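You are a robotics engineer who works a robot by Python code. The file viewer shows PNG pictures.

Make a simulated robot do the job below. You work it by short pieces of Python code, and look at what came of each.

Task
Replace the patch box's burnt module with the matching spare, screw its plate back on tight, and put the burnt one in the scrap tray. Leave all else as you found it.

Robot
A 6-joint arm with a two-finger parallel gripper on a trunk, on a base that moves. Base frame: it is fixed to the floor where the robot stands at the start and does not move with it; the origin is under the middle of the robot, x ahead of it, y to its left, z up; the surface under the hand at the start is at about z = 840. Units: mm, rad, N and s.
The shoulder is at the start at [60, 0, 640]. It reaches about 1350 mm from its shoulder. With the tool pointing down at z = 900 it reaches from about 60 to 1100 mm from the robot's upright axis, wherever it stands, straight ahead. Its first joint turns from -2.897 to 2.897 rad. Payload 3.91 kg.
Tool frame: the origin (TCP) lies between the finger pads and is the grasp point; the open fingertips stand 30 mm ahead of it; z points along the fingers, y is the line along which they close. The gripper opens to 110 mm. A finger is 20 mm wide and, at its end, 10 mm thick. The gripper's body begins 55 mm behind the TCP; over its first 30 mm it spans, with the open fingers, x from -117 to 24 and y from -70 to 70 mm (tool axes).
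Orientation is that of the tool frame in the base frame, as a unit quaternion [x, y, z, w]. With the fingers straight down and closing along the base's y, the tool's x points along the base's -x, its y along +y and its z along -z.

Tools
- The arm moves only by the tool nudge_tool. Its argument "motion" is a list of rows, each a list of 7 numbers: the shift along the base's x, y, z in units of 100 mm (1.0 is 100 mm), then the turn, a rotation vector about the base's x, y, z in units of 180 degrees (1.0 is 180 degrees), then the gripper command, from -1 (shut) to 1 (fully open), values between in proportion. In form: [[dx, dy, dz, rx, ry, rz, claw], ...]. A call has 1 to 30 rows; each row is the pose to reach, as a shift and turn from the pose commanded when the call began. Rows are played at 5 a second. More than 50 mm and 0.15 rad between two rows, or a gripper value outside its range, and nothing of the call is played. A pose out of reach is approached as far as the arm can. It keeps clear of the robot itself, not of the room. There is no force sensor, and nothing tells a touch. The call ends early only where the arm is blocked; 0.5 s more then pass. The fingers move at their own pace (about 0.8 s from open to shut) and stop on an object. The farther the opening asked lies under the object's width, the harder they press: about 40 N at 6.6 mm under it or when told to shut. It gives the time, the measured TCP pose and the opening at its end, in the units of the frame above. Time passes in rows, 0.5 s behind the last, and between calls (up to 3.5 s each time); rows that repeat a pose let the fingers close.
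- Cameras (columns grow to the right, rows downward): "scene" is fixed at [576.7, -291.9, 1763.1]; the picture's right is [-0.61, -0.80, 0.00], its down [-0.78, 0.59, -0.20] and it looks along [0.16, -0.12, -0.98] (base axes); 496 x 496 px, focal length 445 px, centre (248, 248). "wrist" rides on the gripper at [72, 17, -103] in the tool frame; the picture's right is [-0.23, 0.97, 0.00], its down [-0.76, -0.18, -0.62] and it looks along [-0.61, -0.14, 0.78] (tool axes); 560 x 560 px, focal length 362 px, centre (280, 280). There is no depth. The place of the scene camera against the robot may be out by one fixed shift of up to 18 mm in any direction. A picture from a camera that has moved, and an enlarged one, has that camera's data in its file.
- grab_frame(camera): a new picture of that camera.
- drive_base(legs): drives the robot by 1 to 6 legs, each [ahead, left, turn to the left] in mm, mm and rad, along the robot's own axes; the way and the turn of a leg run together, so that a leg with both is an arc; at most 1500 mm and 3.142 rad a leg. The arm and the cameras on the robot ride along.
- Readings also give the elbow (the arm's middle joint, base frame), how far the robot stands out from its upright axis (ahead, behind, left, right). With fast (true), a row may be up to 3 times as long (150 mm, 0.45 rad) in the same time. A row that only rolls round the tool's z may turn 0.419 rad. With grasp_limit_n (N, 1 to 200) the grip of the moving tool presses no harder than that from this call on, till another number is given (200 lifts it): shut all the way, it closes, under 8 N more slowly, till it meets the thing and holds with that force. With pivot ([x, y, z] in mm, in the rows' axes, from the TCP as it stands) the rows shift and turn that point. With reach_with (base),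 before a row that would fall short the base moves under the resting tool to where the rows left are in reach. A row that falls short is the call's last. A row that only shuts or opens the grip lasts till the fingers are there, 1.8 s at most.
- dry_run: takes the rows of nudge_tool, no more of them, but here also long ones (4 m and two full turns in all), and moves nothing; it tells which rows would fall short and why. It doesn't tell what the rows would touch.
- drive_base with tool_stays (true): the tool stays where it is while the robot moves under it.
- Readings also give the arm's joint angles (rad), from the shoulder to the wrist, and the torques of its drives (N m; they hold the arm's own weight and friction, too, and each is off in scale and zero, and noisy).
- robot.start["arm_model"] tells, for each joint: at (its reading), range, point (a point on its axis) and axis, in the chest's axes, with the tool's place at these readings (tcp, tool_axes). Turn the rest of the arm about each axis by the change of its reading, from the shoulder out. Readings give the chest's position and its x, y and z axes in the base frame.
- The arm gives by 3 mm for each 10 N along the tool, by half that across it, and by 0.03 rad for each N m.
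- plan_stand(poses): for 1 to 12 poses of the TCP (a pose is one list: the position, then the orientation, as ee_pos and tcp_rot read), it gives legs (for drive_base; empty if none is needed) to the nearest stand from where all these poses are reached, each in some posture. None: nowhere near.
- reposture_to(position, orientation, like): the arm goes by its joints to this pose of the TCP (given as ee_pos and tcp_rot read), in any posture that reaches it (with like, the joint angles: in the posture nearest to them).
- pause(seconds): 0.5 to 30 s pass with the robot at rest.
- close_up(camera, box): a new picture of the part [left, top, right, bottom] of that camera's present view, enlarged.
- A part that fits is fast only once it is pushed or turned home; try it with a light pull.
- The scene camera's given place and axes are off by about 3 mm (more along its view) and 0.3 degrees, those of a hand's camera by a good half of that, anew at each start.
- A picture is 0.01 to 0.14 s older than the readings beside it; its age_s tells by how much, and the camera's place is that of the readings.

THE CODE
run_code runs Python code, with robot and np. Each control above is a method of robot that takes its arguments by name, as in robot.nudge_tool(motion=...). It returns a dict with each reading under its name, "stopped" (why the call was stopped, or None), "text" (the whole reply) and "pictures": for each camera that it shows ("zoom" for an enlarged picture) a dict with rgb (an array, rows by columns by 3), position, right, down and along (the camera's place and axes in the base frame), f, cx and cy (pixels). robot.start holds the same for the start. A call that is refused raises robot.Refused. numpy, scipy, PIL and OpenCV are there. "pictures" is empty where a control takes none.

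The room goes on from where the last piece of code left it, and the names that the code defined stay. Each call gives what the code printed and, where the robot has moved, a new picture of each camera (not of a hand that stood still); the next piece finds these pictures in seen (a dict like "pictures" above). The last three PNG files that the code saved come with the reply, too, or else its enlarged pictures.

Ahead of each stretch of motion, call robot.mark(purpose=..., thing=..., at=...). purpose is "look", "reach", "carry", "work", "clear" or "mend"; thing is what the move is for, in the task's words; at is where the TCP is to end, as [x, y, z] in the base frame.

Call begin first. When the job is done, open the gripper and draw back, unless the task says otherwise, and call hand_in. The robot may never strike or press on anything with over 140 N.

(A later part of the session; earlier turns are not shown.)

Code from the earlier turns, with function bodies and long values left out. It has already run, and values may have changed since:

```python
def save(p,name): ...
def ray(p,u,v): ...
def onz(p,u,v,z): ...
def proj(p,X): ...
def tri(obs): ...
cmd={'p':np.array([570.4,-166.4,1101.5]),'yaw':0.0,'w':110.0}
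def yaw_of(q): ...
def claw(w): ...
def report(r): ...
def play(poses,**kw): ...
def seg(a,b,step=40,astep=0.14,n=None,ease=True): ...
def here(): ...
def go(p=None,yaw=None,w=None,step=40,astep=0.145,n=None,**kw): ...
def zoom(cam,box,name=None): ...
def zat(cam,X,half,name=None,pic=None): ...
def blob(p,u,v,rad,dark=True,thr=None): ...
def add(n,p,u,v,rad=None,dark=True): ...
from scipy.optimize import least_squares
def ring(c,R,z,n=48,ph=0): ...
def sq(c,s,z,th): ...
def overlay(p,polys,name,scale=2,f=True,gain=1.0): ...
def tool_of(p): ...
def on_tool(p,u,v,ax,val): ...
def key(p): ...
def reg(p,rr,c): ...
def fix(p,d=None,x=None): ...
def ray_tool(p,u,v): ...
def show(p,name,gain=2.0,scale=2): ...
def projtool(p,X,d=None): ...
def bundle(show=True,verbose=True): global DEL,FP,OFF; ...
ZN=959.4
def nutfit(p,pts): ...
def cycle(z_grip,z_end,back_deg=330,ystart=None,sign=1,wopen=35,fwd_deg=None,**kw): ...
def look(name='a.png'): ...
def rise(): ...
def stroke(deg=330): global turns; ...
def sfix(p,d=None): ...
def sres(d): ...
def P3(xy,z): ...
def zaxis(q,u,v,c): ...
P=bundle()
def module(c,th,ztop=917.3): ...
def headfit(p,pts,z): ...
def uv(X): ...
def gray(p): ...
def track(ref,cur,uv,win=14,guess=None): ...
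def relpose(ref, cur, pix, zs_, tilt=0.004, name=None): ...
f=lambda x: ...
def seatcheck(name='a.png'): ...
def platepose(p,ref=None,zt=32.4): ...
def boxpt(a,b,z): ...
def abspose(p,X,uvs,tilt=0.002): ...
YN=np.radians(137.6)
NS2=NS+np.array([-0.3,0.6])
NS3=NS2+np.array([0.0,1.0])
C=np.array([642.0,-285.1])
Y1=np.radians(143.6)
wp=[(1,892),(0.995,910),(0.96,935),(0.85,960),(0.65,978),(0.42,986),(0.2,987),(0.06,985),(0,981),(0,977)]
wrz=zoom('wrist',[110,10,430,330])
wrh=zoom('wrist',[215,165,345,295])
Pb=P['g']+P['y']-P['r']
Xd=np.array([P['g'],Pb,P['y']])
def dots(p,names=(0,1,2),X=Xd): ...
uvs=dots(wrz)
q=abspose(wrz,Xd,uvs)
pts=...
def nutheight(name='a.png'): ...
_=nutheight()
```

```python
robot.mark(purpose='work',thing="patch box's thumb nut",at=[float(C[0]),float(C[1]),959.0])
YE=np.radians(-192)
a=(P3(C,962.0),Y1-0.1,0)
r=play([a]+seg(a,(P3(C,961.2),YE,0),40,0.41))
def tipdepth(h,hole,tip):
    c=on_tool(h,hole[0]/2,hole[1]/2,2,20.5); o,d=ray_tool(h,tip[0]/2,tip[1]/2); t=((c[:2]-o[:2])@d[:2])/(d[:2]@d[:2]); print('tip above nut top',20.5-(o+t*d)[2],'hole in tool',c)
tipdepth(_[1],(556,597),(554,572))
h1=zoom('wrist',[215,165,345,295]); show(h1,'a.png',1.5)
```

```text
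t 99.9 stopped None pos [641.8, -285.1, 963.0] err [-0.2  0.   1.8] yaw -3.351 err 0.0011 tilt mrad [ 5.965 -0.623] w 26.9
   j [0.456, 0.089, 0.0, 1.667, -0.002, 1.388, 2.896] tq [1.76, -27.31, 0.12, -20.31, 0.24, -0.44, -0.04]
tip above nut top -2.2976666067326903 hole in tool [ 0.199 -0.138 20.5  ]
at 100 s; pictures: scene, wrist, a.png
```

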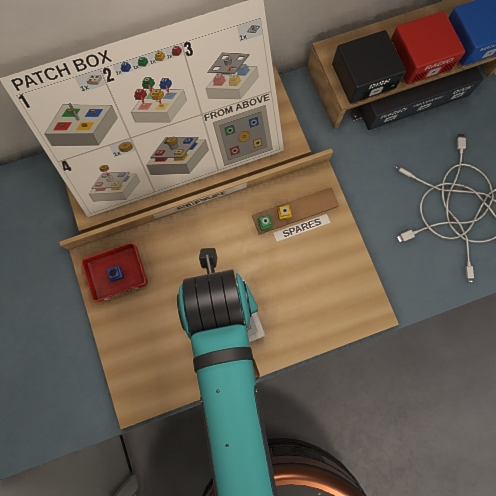

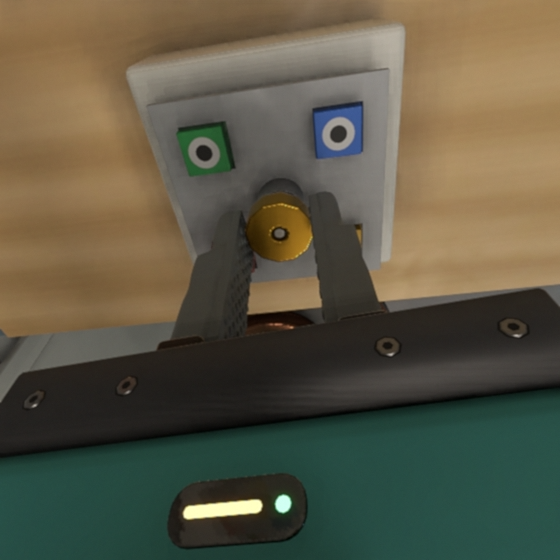

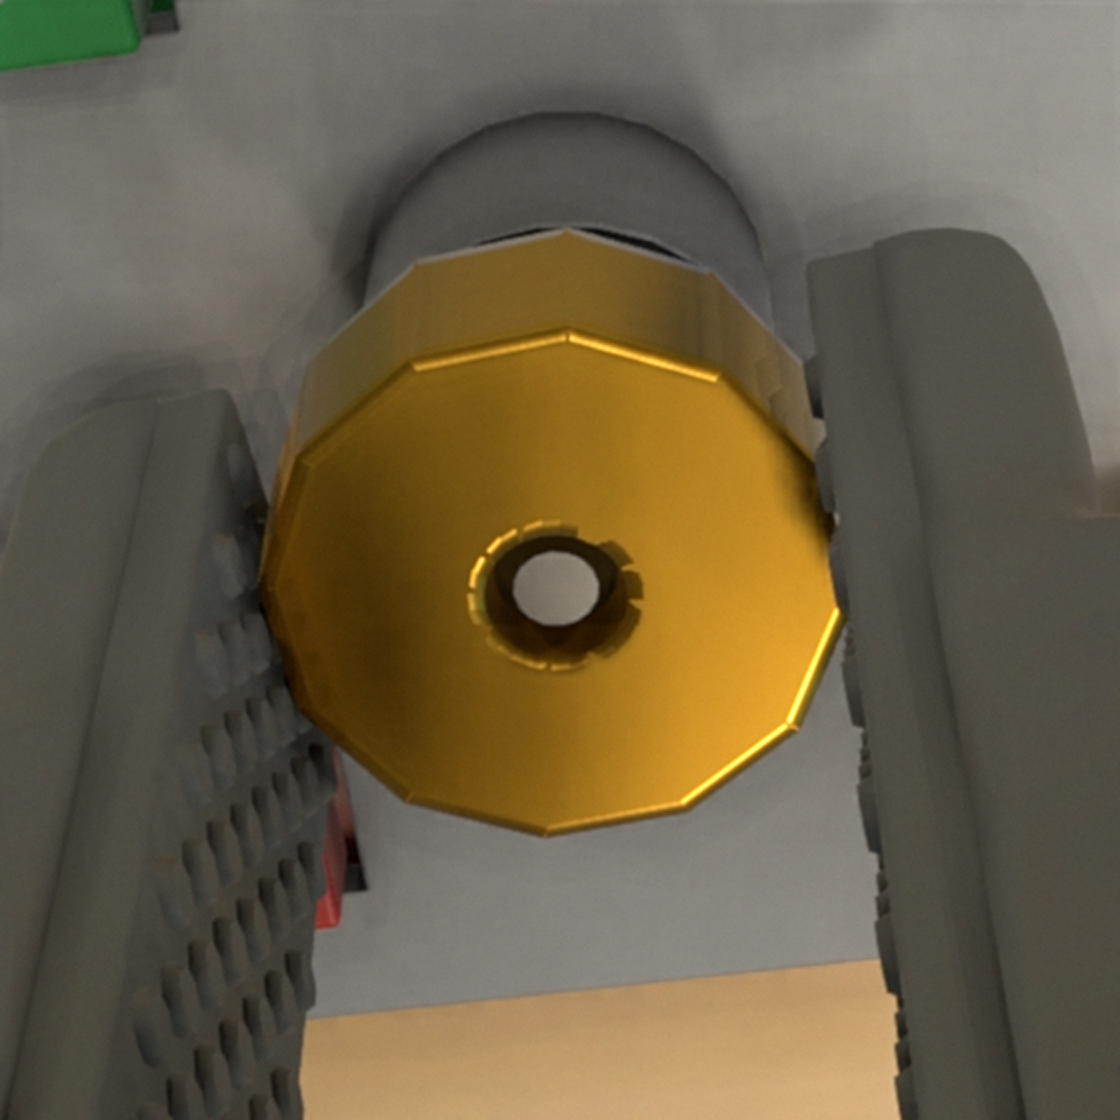

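```python
tipdepth(h1,(556,597),(556,588))
r=cycle(ZN+2.9,ZN+1.4,330,sign=-1)
h2=zoom('wrist',[215,165,345,295]); show(h2,'a.png',1.5)
```

```text
tip above nut top -0.8210297797899955 hole in tool [ 0.2   -0.133 20.5  ]
t 107.2 stopped None pos [642.6, -284.7, 961.4] err [0.6 0.4 0.6] yaw -3.351 err -0.0050 tilt mrad [-1.775  2.203] w 24.7
   j [0.456, 0.087, 0.0, 1.672, -0.002, 1.377, 2.899] tq [3.96, -30.72, -0.29, -20.15, -0.69, 0.84, -0.11]
at 107 s; pictures: scene, wrist, a.png
```

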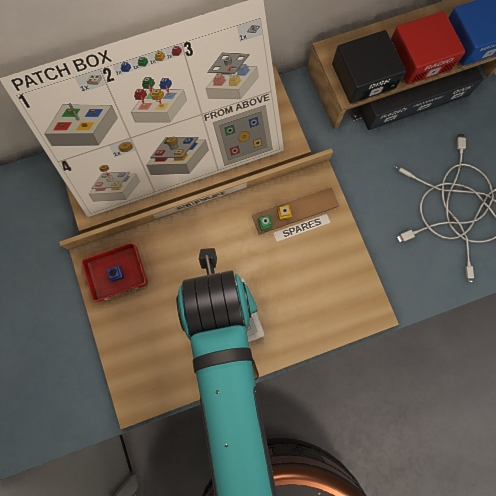

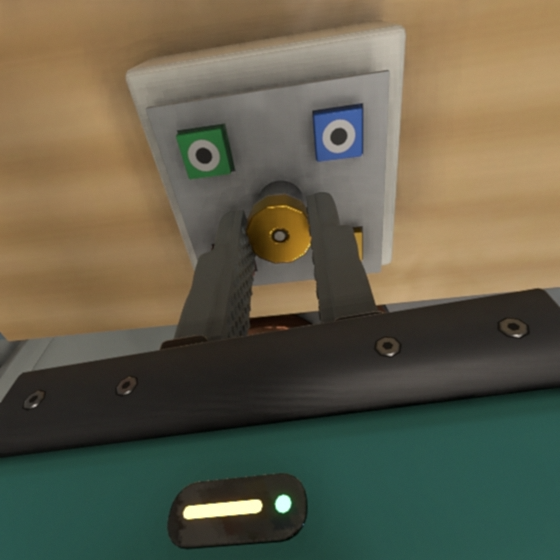

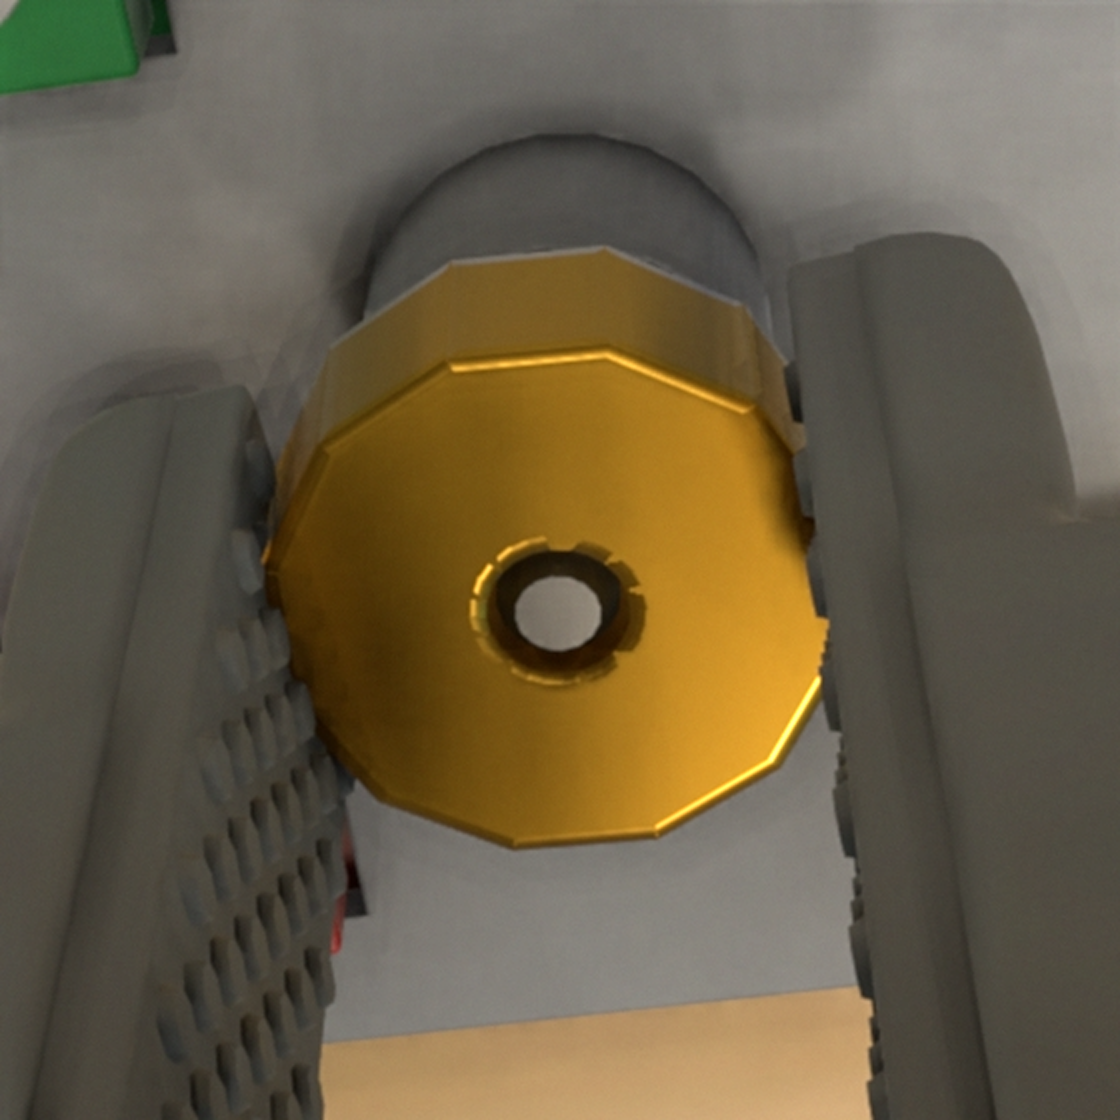

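```python
tipdepth(h2,(559,612),(558,613))
r=cycle(ZN+2.0,ZN+0.7,324,sign=-1)
h3=zoom('wrist',[215,165,345,295]); show(h3,'a.png',1.5)
```

```text
tip above nut top 0.09049004621064682 hole in tool [-0.634 -0.186 20.5  ]
t 114.6 stopped None pos [642.6, -284.4, 960.2] err [0.6 0.7 0.1] yaw -3.351 err -0.0008 tilt mrad [2.198 1.778] w 24.7
   j [0.456, 0.087, 0.0, 1.672, -0.002, 1.379, 2.897] tq [2.17, -30.7, -0.26, -23.13, -0.13, -0.22, -0.11]
at 115 s; pictures: scene, wrist, a.png
```

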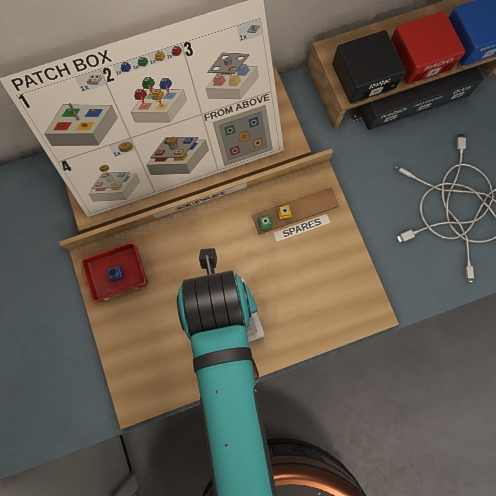

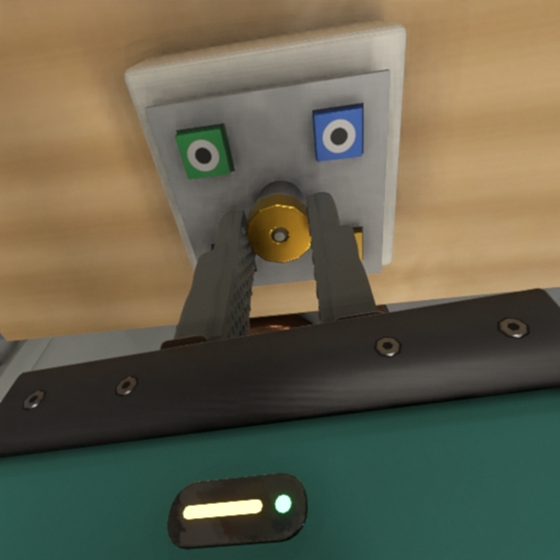

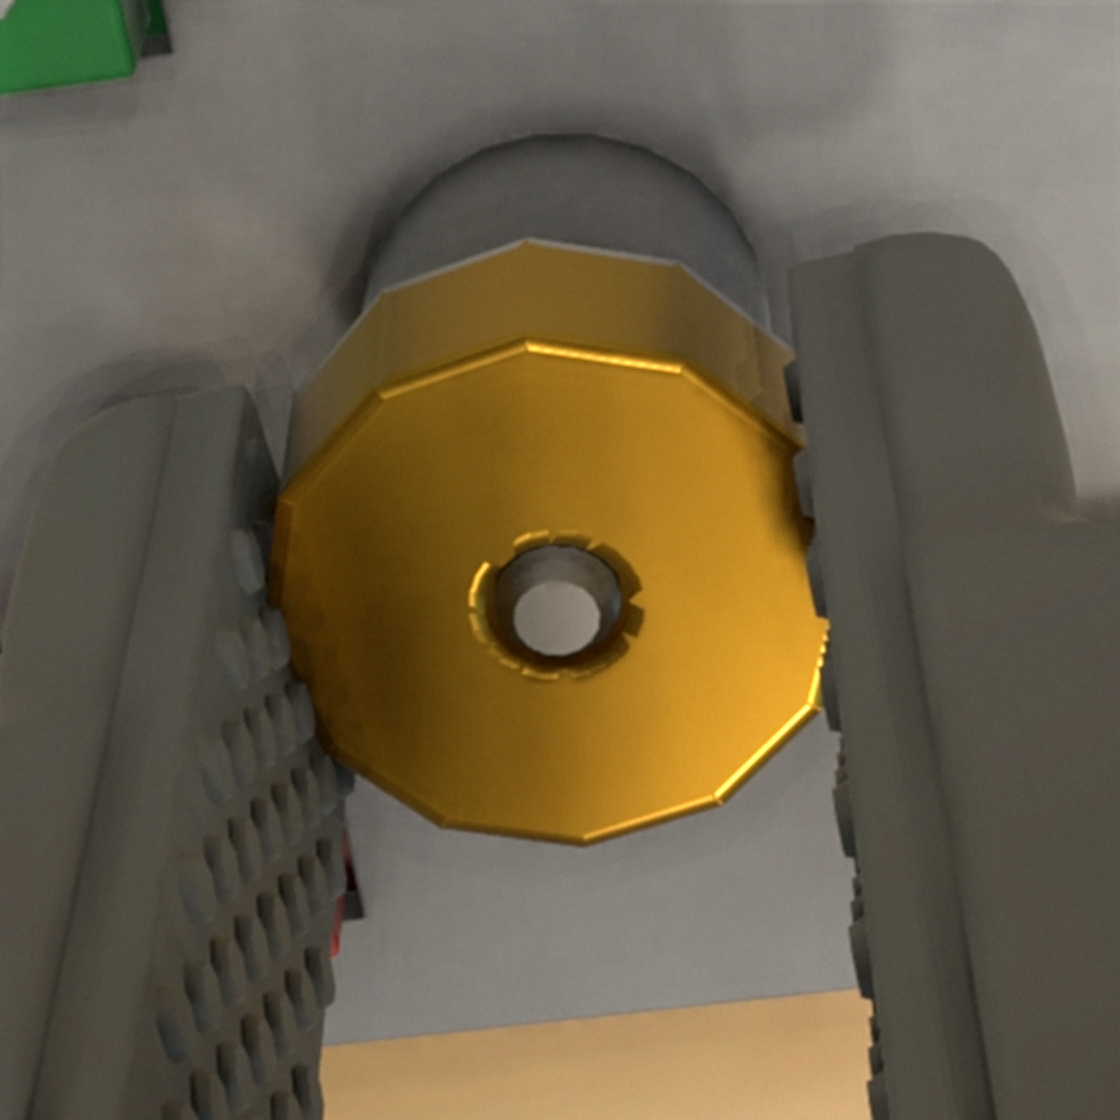

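```python
tipdepth(h3,(556,605),(557,618))
r=cycle(ZN+0.9,ZN-0.1,335,sign=-1,fwd_deg=260)
h4=zoom('wrist',[215,165,345,295]); show(h4,'a.png',1.5)
```

```text
tip above nut top 1.1709322171601713 hole in tool [-0.226 -0.237 20.5  ]
t 121.3 stopped None pos [642.2, -284.5, 960.0] err [0.2 0.6 0.7] yaw -2.042 err -0.0012 tilt mrad [-1.044  1.706] w 26.8
   j [0.457, 0.089, 0.0, 1.674, 0.002, 1.375, 1.585] tq [1.72, -28.57, -0.15, -21.86, -0.1, -0.29, -0.14]
at 121 s; pictures: scene, wrist, a.png
```

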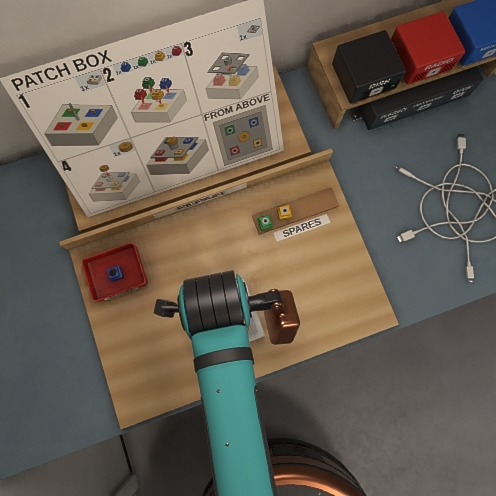

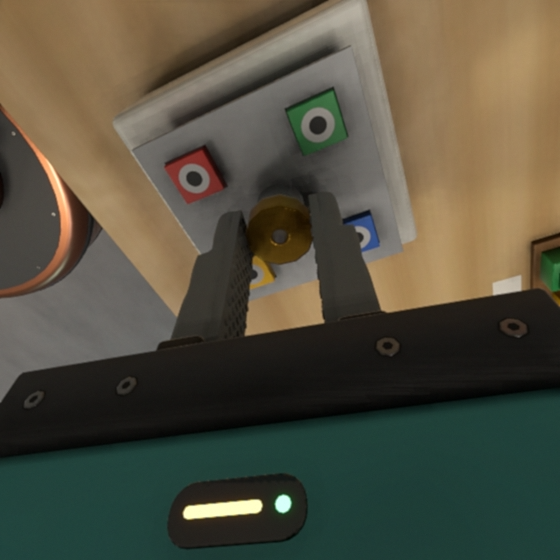

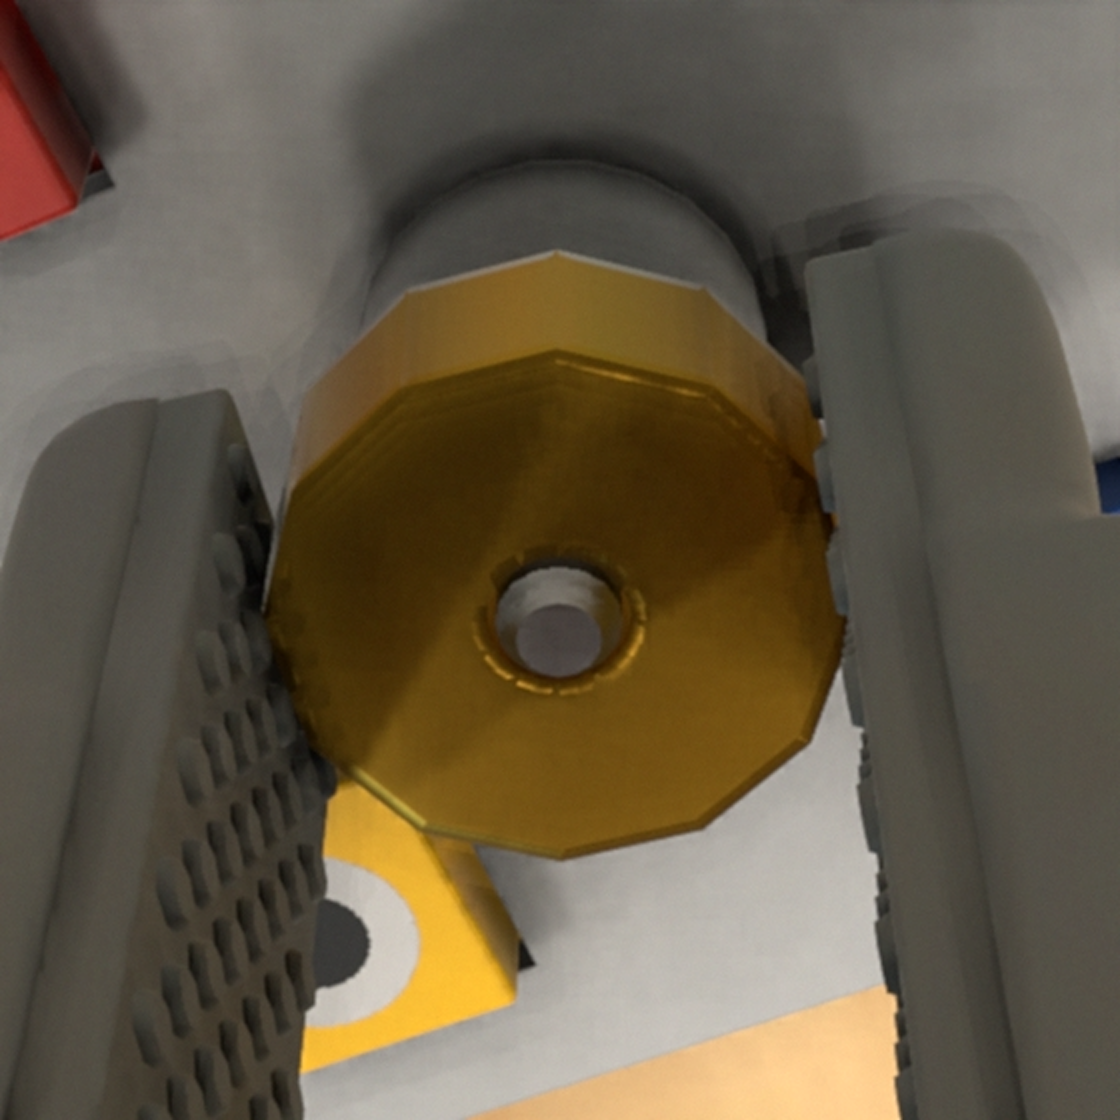

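```python
tipdepth(h4,(560,619),(559,640))
def snug(deg,z):
    r=play(seg(here(),(P3(C,z),cmd['yaw']-np.radians(deg),0),40,0.24,ease=False)); return r
r=snug(39,ZN-0.2)
if abs(r['joint torques'][6]+0.1)<0.12:
    r=snug(39,ZN-0.3)
h5=zoom('wrist',[215,165,345,295]); show(h5,'a.png',1.5)
```

```text
tip above nut top 1.8778449729339854 hole in tool [-1.02 -0.23 20.5 ]
t 122.4 stopped None pos [642.3, -284.5, 959.9] err [0.3 0.6 0.7] yaw -2.723 err 0.0022 tilt mrad [1.956 0.418] w 26.8
   j [0.456, 0.089, 0.0, 1.674, 0.0, 1.375, 2.264] tq [2.27, -29.83, -0.16, -23.61, -0.11, -0.15, -0.13]
t 123.4 stopped None pos [642.3, -284.5, 959.8] err [0.3 0.6 0.7] yaw -3.403 err -0.0030 tilt mrad [ 1.983 -0.264] w 26.8
   j [0.456, 0.087, 0.0, 1.676, 0.0, 1.374, 2.951] tq [1.4, -30.45, -0.08, -20.51, 0.11, 0.7, -0.06]
at 123 s; pictures: scene, wrist, a.png
```

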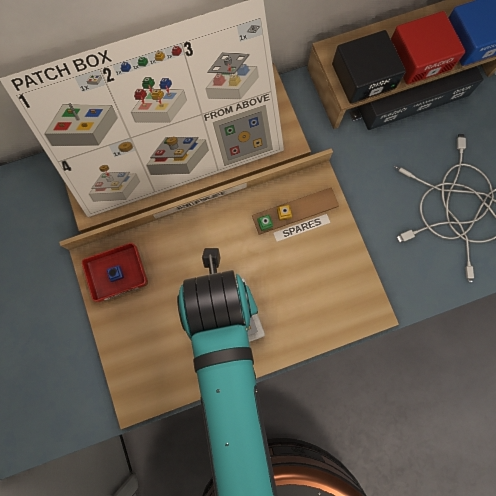

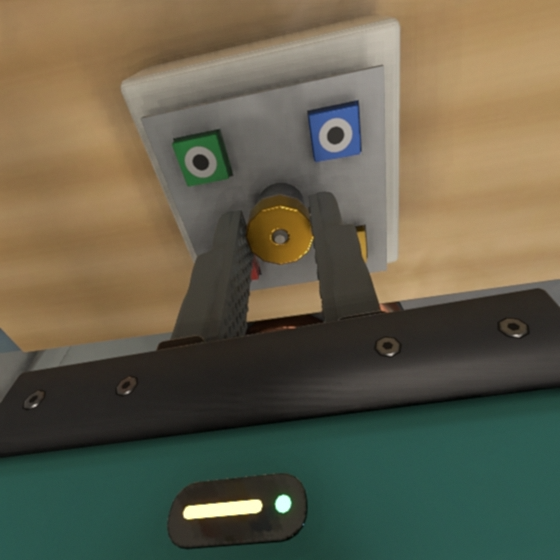

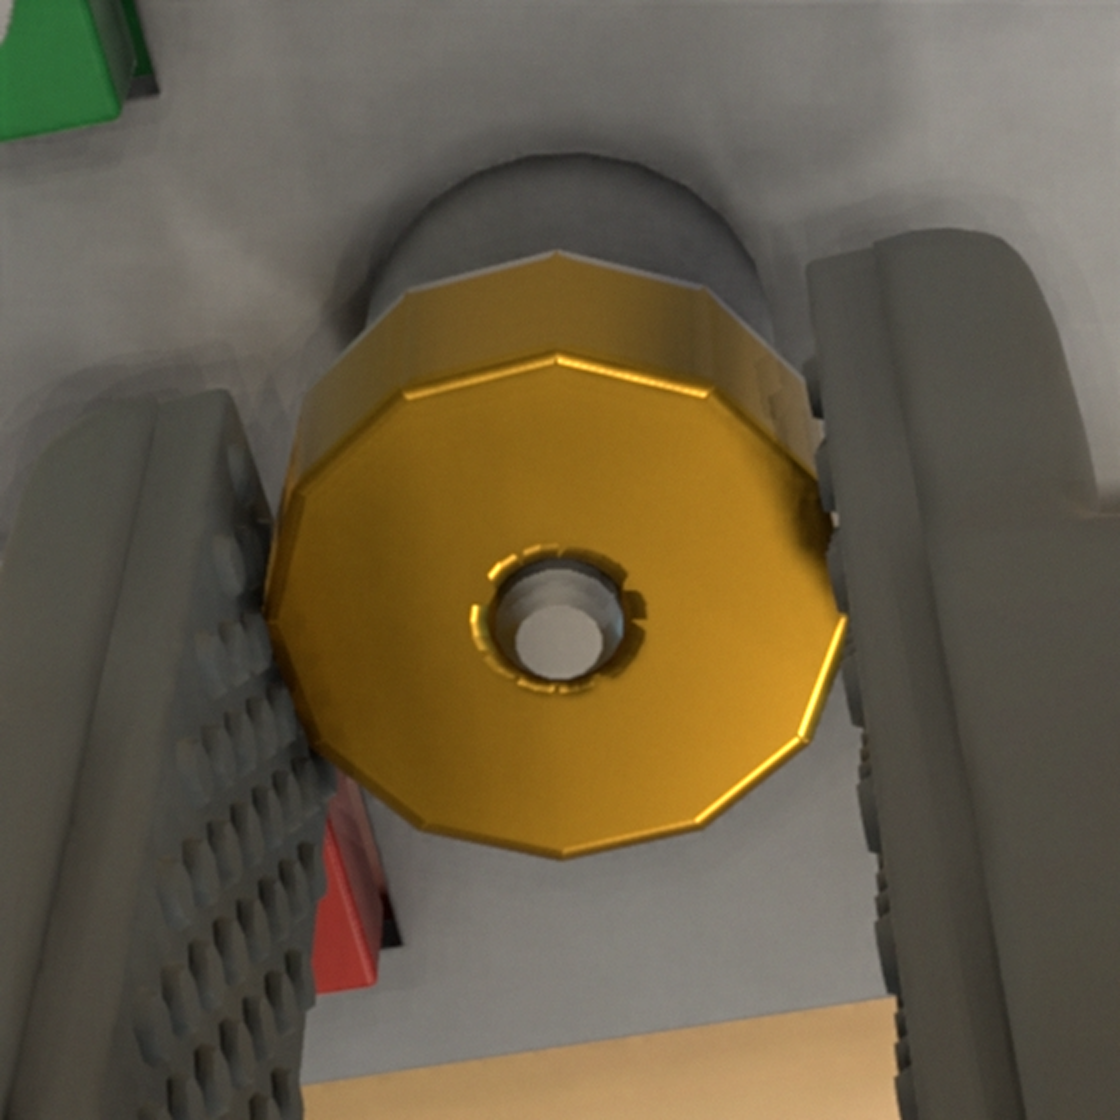

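```python
tipdepth(h5,(560,619),(559,643))
r=cycle(ZN-0.1,ZN-0.4,180,sign=-1,fwd_deg=35)
for i in range(2):
    if abs(r['joint torques'][6]+0.1)<0.12 and r['gripper_width']>0: r=snug(30,ZN-0.5-0.1*i)
h6=zoom('wrist',[215,165,345,295]); show(h6,'a.png',1.5)
```

```text
tip above nut top 2.142904364323769 hole in tool [-1.021 -0.23  20.5  ]
t 127.1 stopped None pos [642.0, -284.7, 960.5] err [0.  0.4 1.5] yaw -0.873 err -0.0028 tilt mrad [-1.695 -3.622] w 26.8
   j [0.457, 0.087, 0.0, 1.676, 0.003, 1.374, 0.417] tq [0.96, -30.24, -0.12, -20.52, 0.2, 0.61, -0.06]
t 128.0 stopped None pos [642.0, -284.6, 960.4] err [0.  0.5 1.5] yaw -1.396 err 0.0011 tilt mrad [-5.638 -0.497] w 26.8
   j [0.457, 0.086, 0.0, 1.676, 0.002, 1.372, 0.937] tq [1.26, -30.34, -0.23, -20.3, -0.07, 0.87, -0.15]
t 129.0 stopped None pos [642.1, -284.6, 960.3] err [0.1 0.5 1.5] yaw -1.920 err 0.0037 tilt mrad [-4.423 -0.664] w 26.8
   j [0.457, 0.087, 0.0, 1.676, 0.002, 1.372, 1.457] tq [1.36, -28.55, 0.01, -18.94, 0.04, 0.87, -0.09]
at 129 s; pictures: scene, wrist, a.png
```

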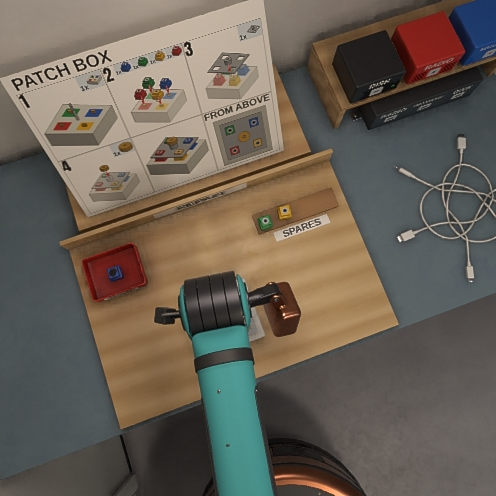

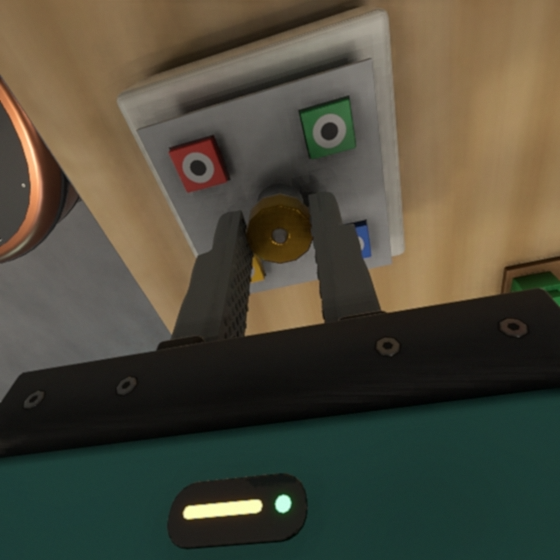

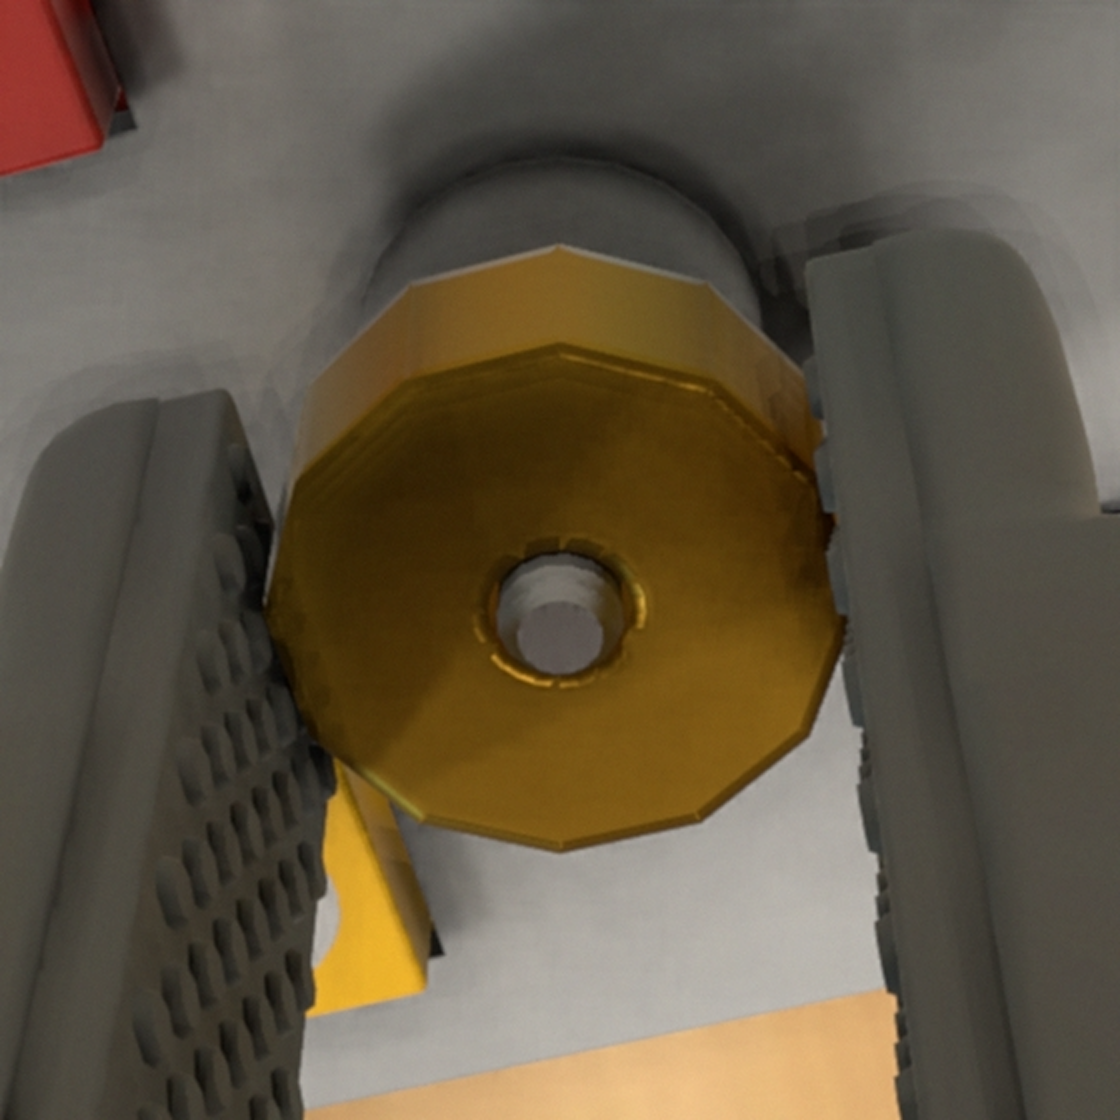

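```python
tipdepth(h6,(560,612),(560,638))
for i in range(2):
    if abs(r['joint torques'][6]+0.1)<0.12: r=snug(41,ZN-0.7-0.1*i)
h7=zoom('wrist',[215,165,345,295]); show(h7,'a.png',1.5)
```

```text
tip above nut top 2.3239865063410434 hole in tool [-0.641 -0.141 20.5  ]
t 130.1 stopped None pos [642.2, -284.7, 960.2] err [0.2 0.4 1.5] yaw -2.635 err 0.0032 tilt mrad [-0.504  1.935] w 26.8
   j [0.456, 0.087, 0.0, 1.674, 0.0, 1.374, 2.176] tq [1.77, -29.57, -0.01, -20.36, 0.14, 0.85, 0.1]
at 130 s; pictures: scene, wrist, a.png
```

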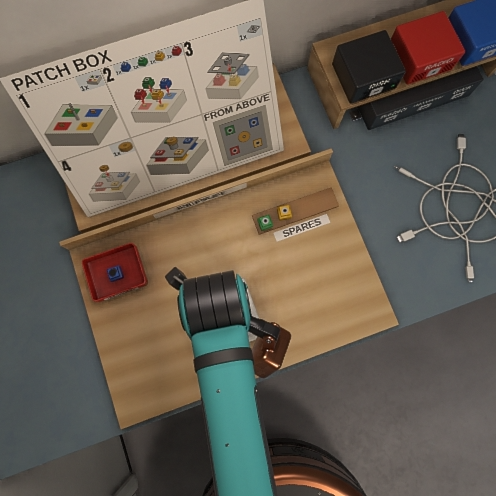

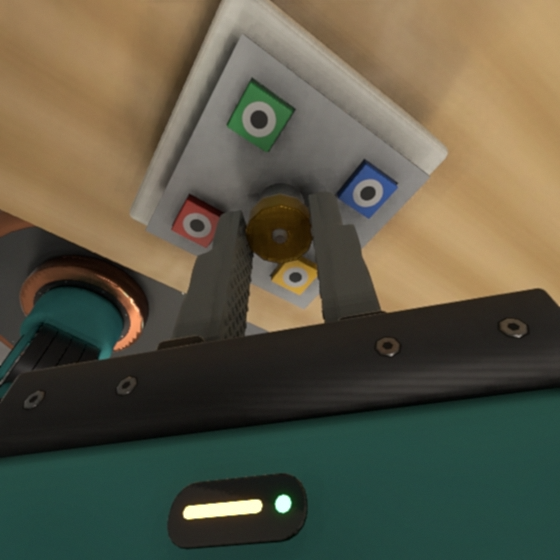

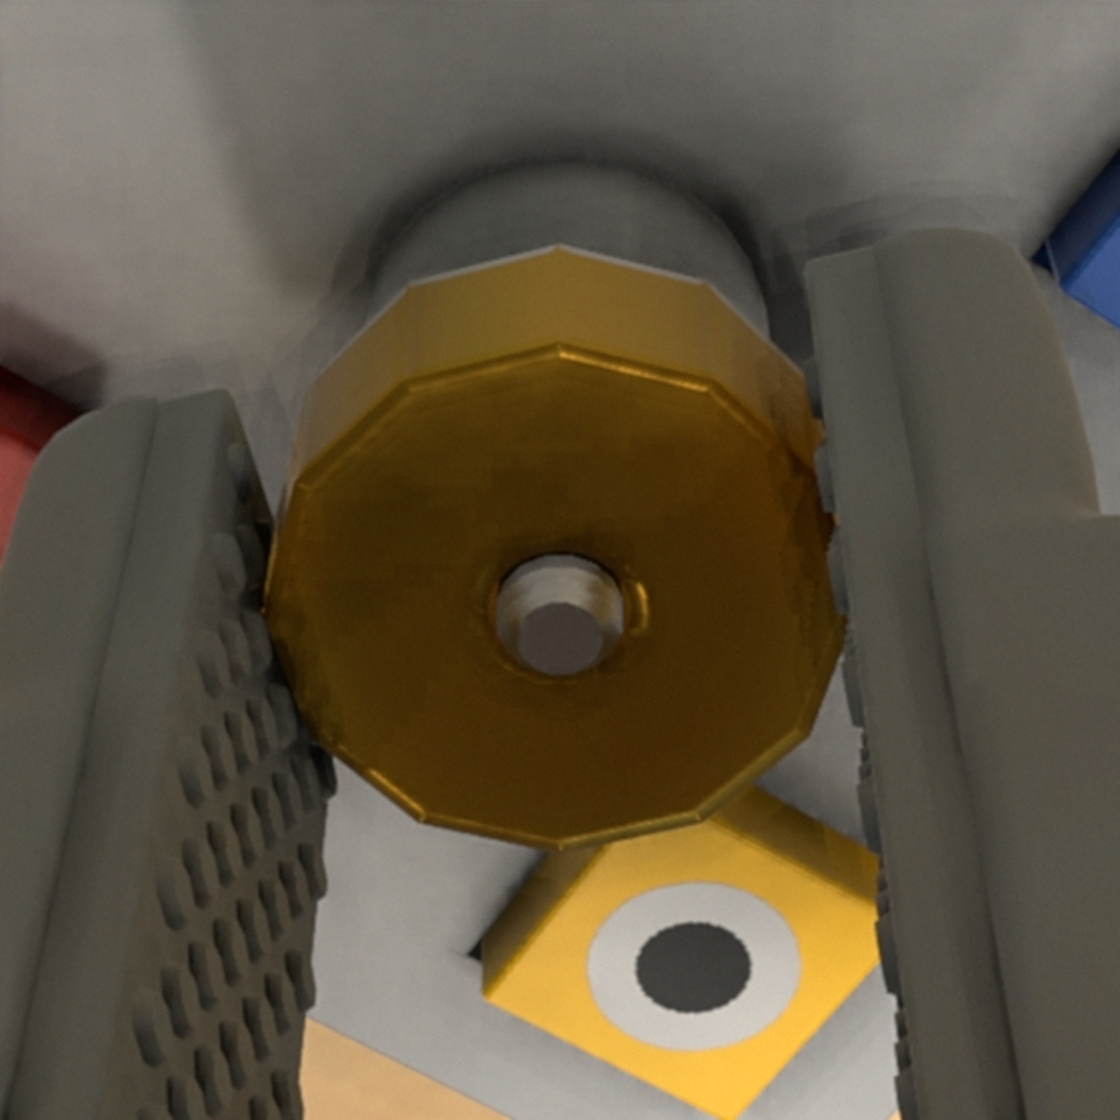

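```python
r=snug(12,ZN-0.6)
h8=zoom('wrist',[215,165,345,295]); show(h8,'a.png',1.5)
```

```text
t 130.8 stopped None pos [642.2, -284.7, 960.2] err [0.2 0.4 1.4] yaw -2.845 err 0.0086 tilt mrad [-2.282  1.673] w 26.8
   j [0.456, 0.089, 0.0, 1.674, 0.0, 1.374, 2.382] tq [1.93, -28.26, -0.12, -21.86, -0.08, -0.03, 0.02]
at 131 s; pictures: scene, wrist, a.png
```

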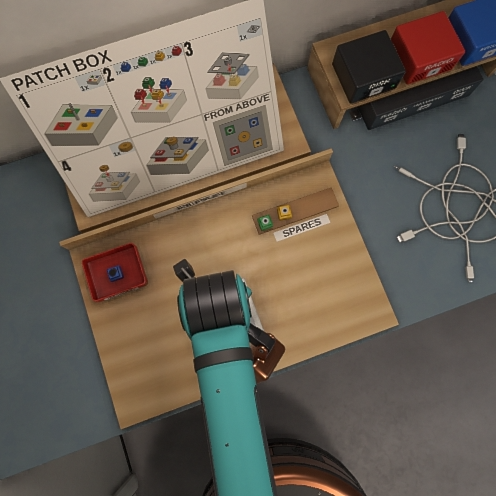

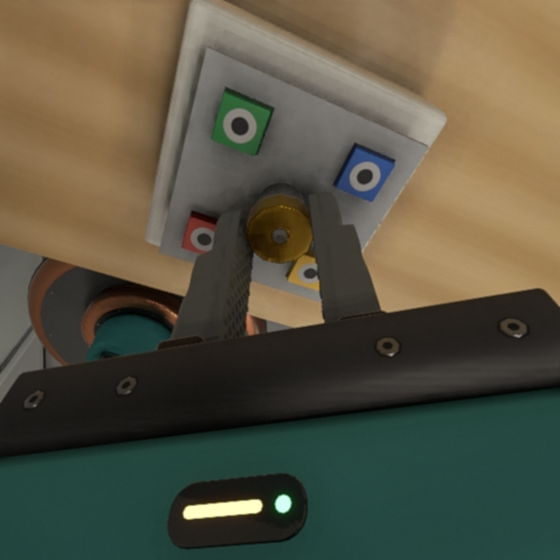

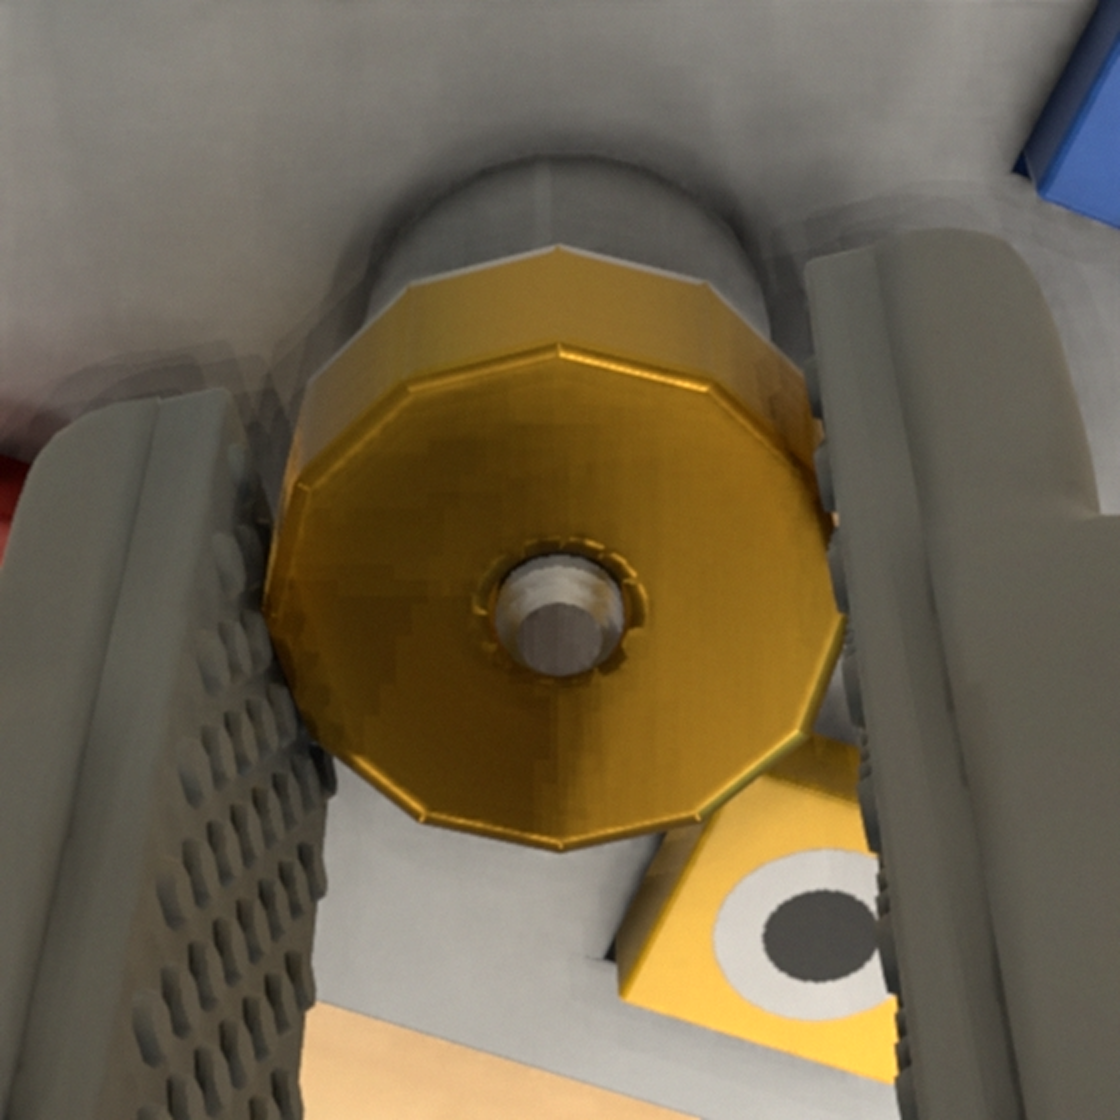

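```python
r=snug(16,ZN-0.6)
if r['joint torques'][6]<0.3: r=snug(16,ZN-0.6)
h9=zoom('wrist',[215,165,345,295]); show(h9,'a.png',1.5)
```

```text
t 131.5 stopped None pos [642.2, -284.7, 960.2] err [0.2 0.4 1.4] yaw -3.124 err 0.0085 tilt mrad [-0.026  2.   ] w 26.8
   j [0.456, 0.087, 0.0, 1.674, -0.002, 1.375, 2.66] tq [1.26, -30.28, -0.24, -19.84, -0.06, 0.7, 0.07]
t 132.4 stopped None pos [642.3, -284.7, 960.2] err [0.3 0.4 1.4] yaw -3.403 err 0.0052 tilt mrad [2.239 1.727] w 26.8
   j [0.456, 0.089, 0.0, 1.674, -0.002, 1.375, 2.939] tq [1.95, -28.42, -0.27, -21.78, 0.0, 0.09, 0.14]
at 132 s; pictures: scene, wrist, a.png
```

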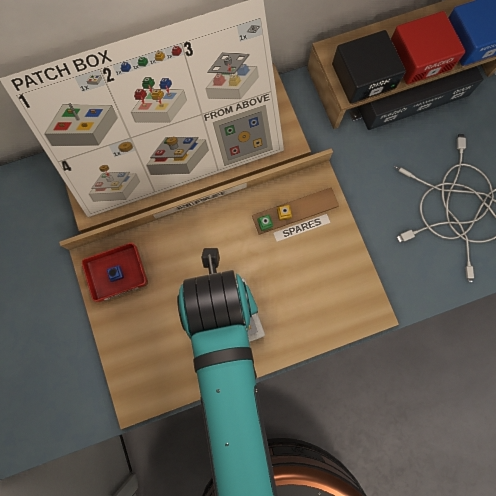

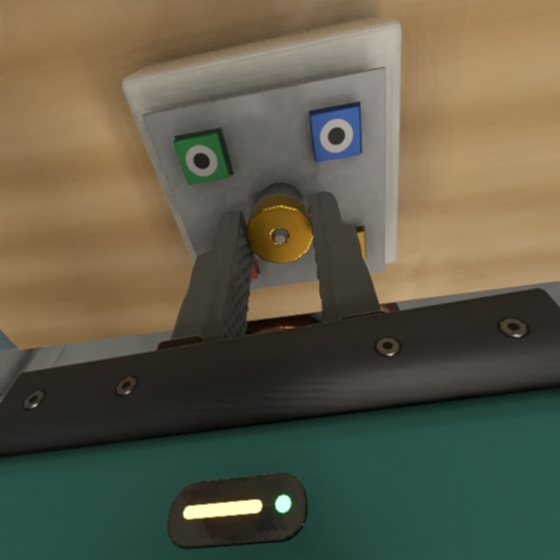

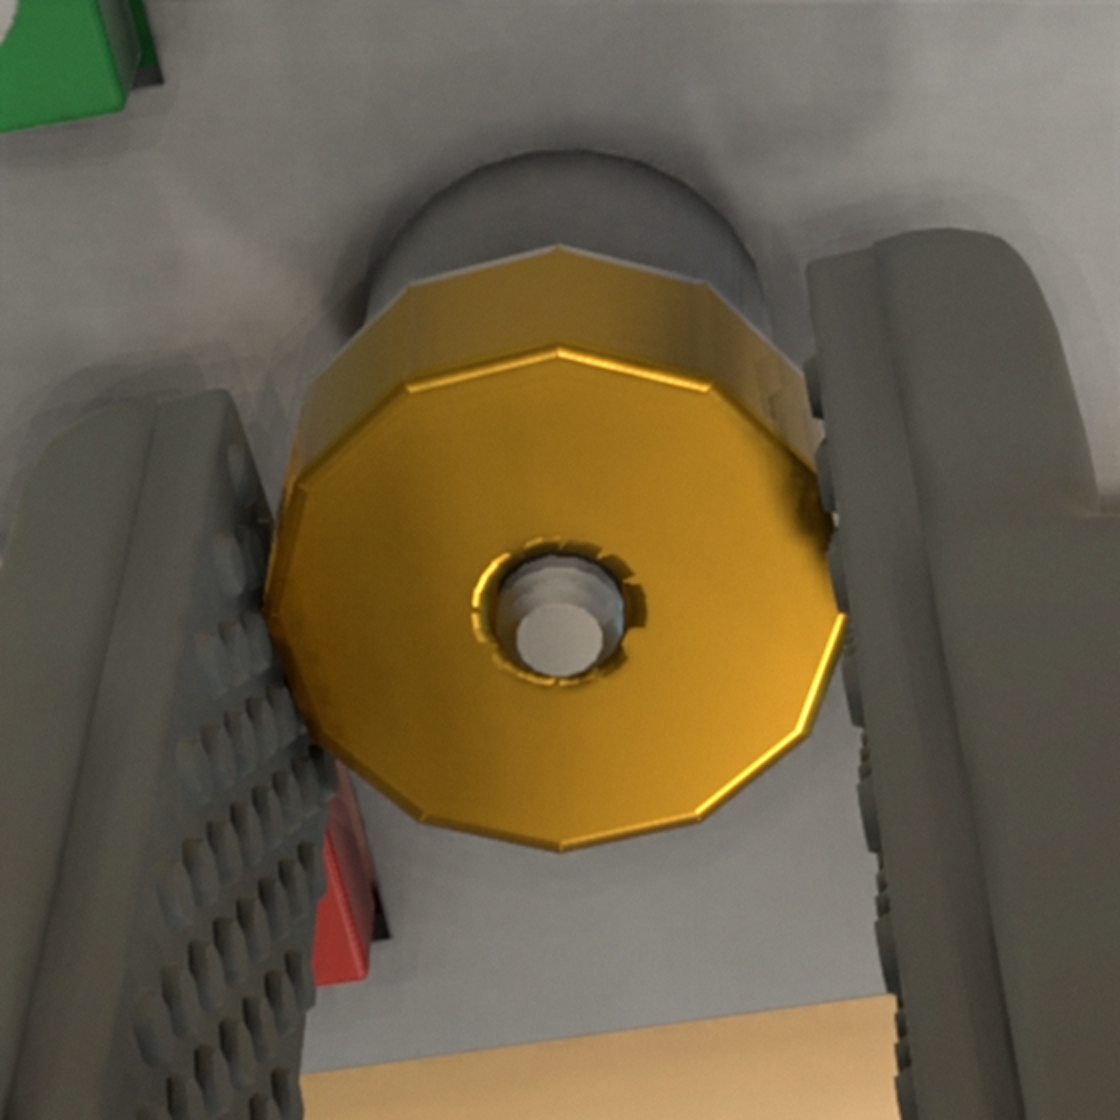

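```python
tipdepth(h9,(560,612),(559,640))
r=cycle(ZN-0.1,ZN-0.5,120,sign=-1,fwd_deg=20)
h10=zoom('wrist',[215,165,345,295]); show(h10,'a.png',1.5)
```

```text
tip above nut top 2.500135590771947 hole in tool [-0.643 -0.139 20.5  ]
t 135.5 stopped None pos [642.7, -283.1, 960.1] err [0.7 2.  1.2] yaw -1.658 err 0.0095 tilt mrad [-1.358  1.468] w 25.1
   j [0.454, 0.087, 0.0, 1.677, -0.002, 1.374, 1.196] tq [1.86, -29.29, 0.0, -21.38, -0.15, 0.07, 0.17]
at 136 s; pictures: scene, wrist, a.png
```

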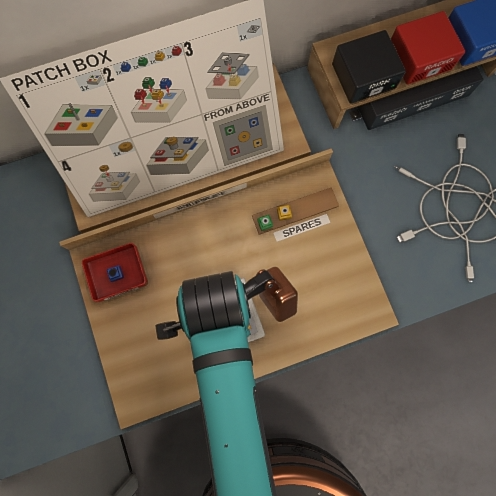

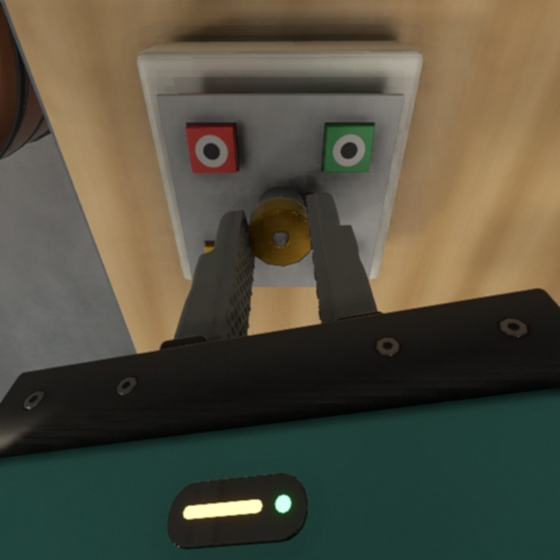

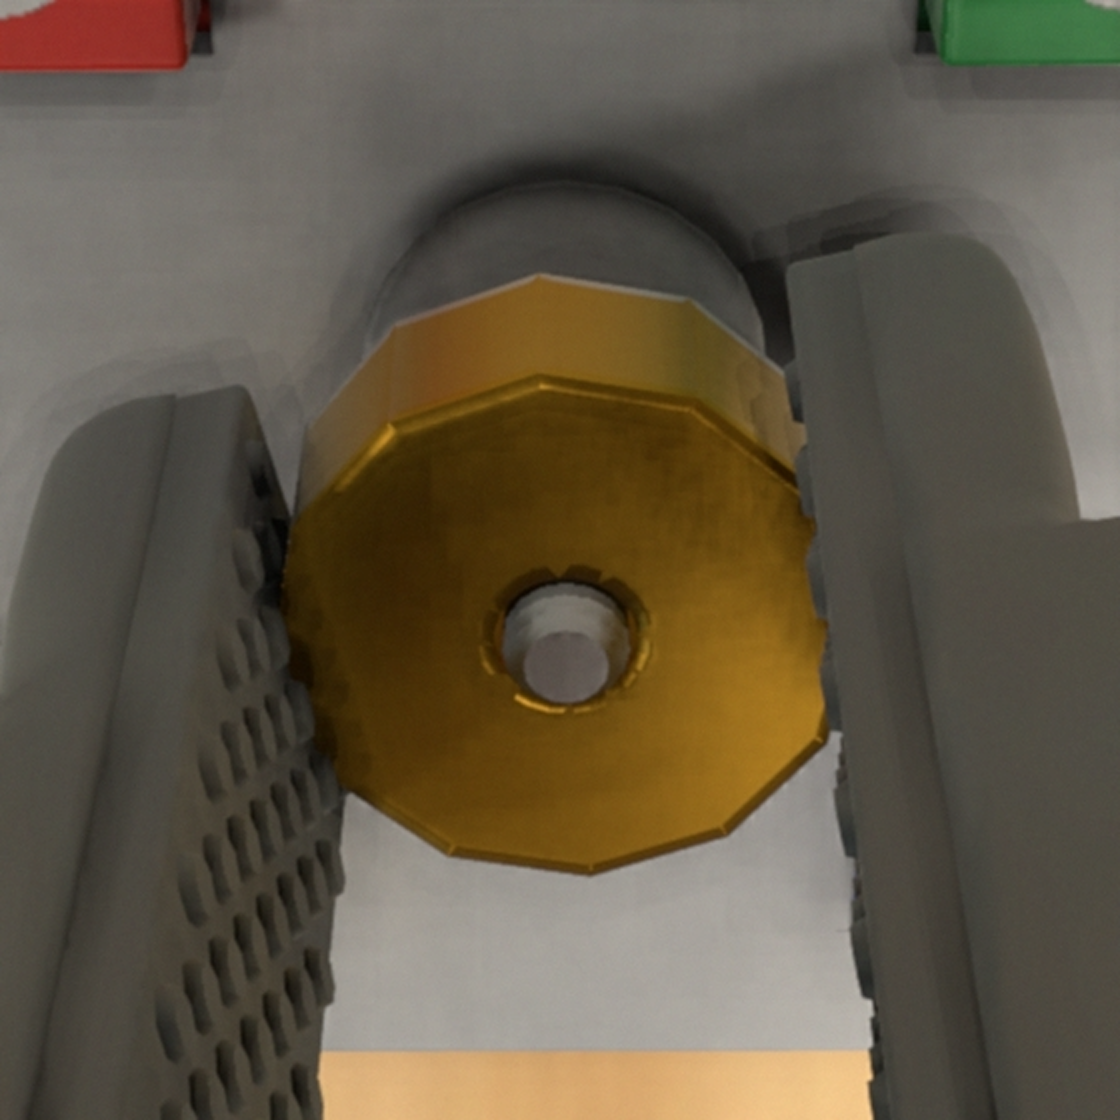

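```python
r=snug(20,ZN-0.5)
h11=zoom('wrist',[215,165,345,295]); show(h11,'a.png',1.5)
```

```text
t 136.4 stopped None pos [643.1, -283.3, 960.1] err [1.1 1.8 1.2] yaw -2.007 err 0.0016 tilt mrad [0.61  2.762] w 25.1
   j [0.456, 0.089, 0.0, 1.676, 0.0, 1.374, 1.548] tq [3.85, -29.4, -0.06, -21.62, -0.76, 0.17, 0.19]
at 136 s; pictures: scene, wrist, a.png
```

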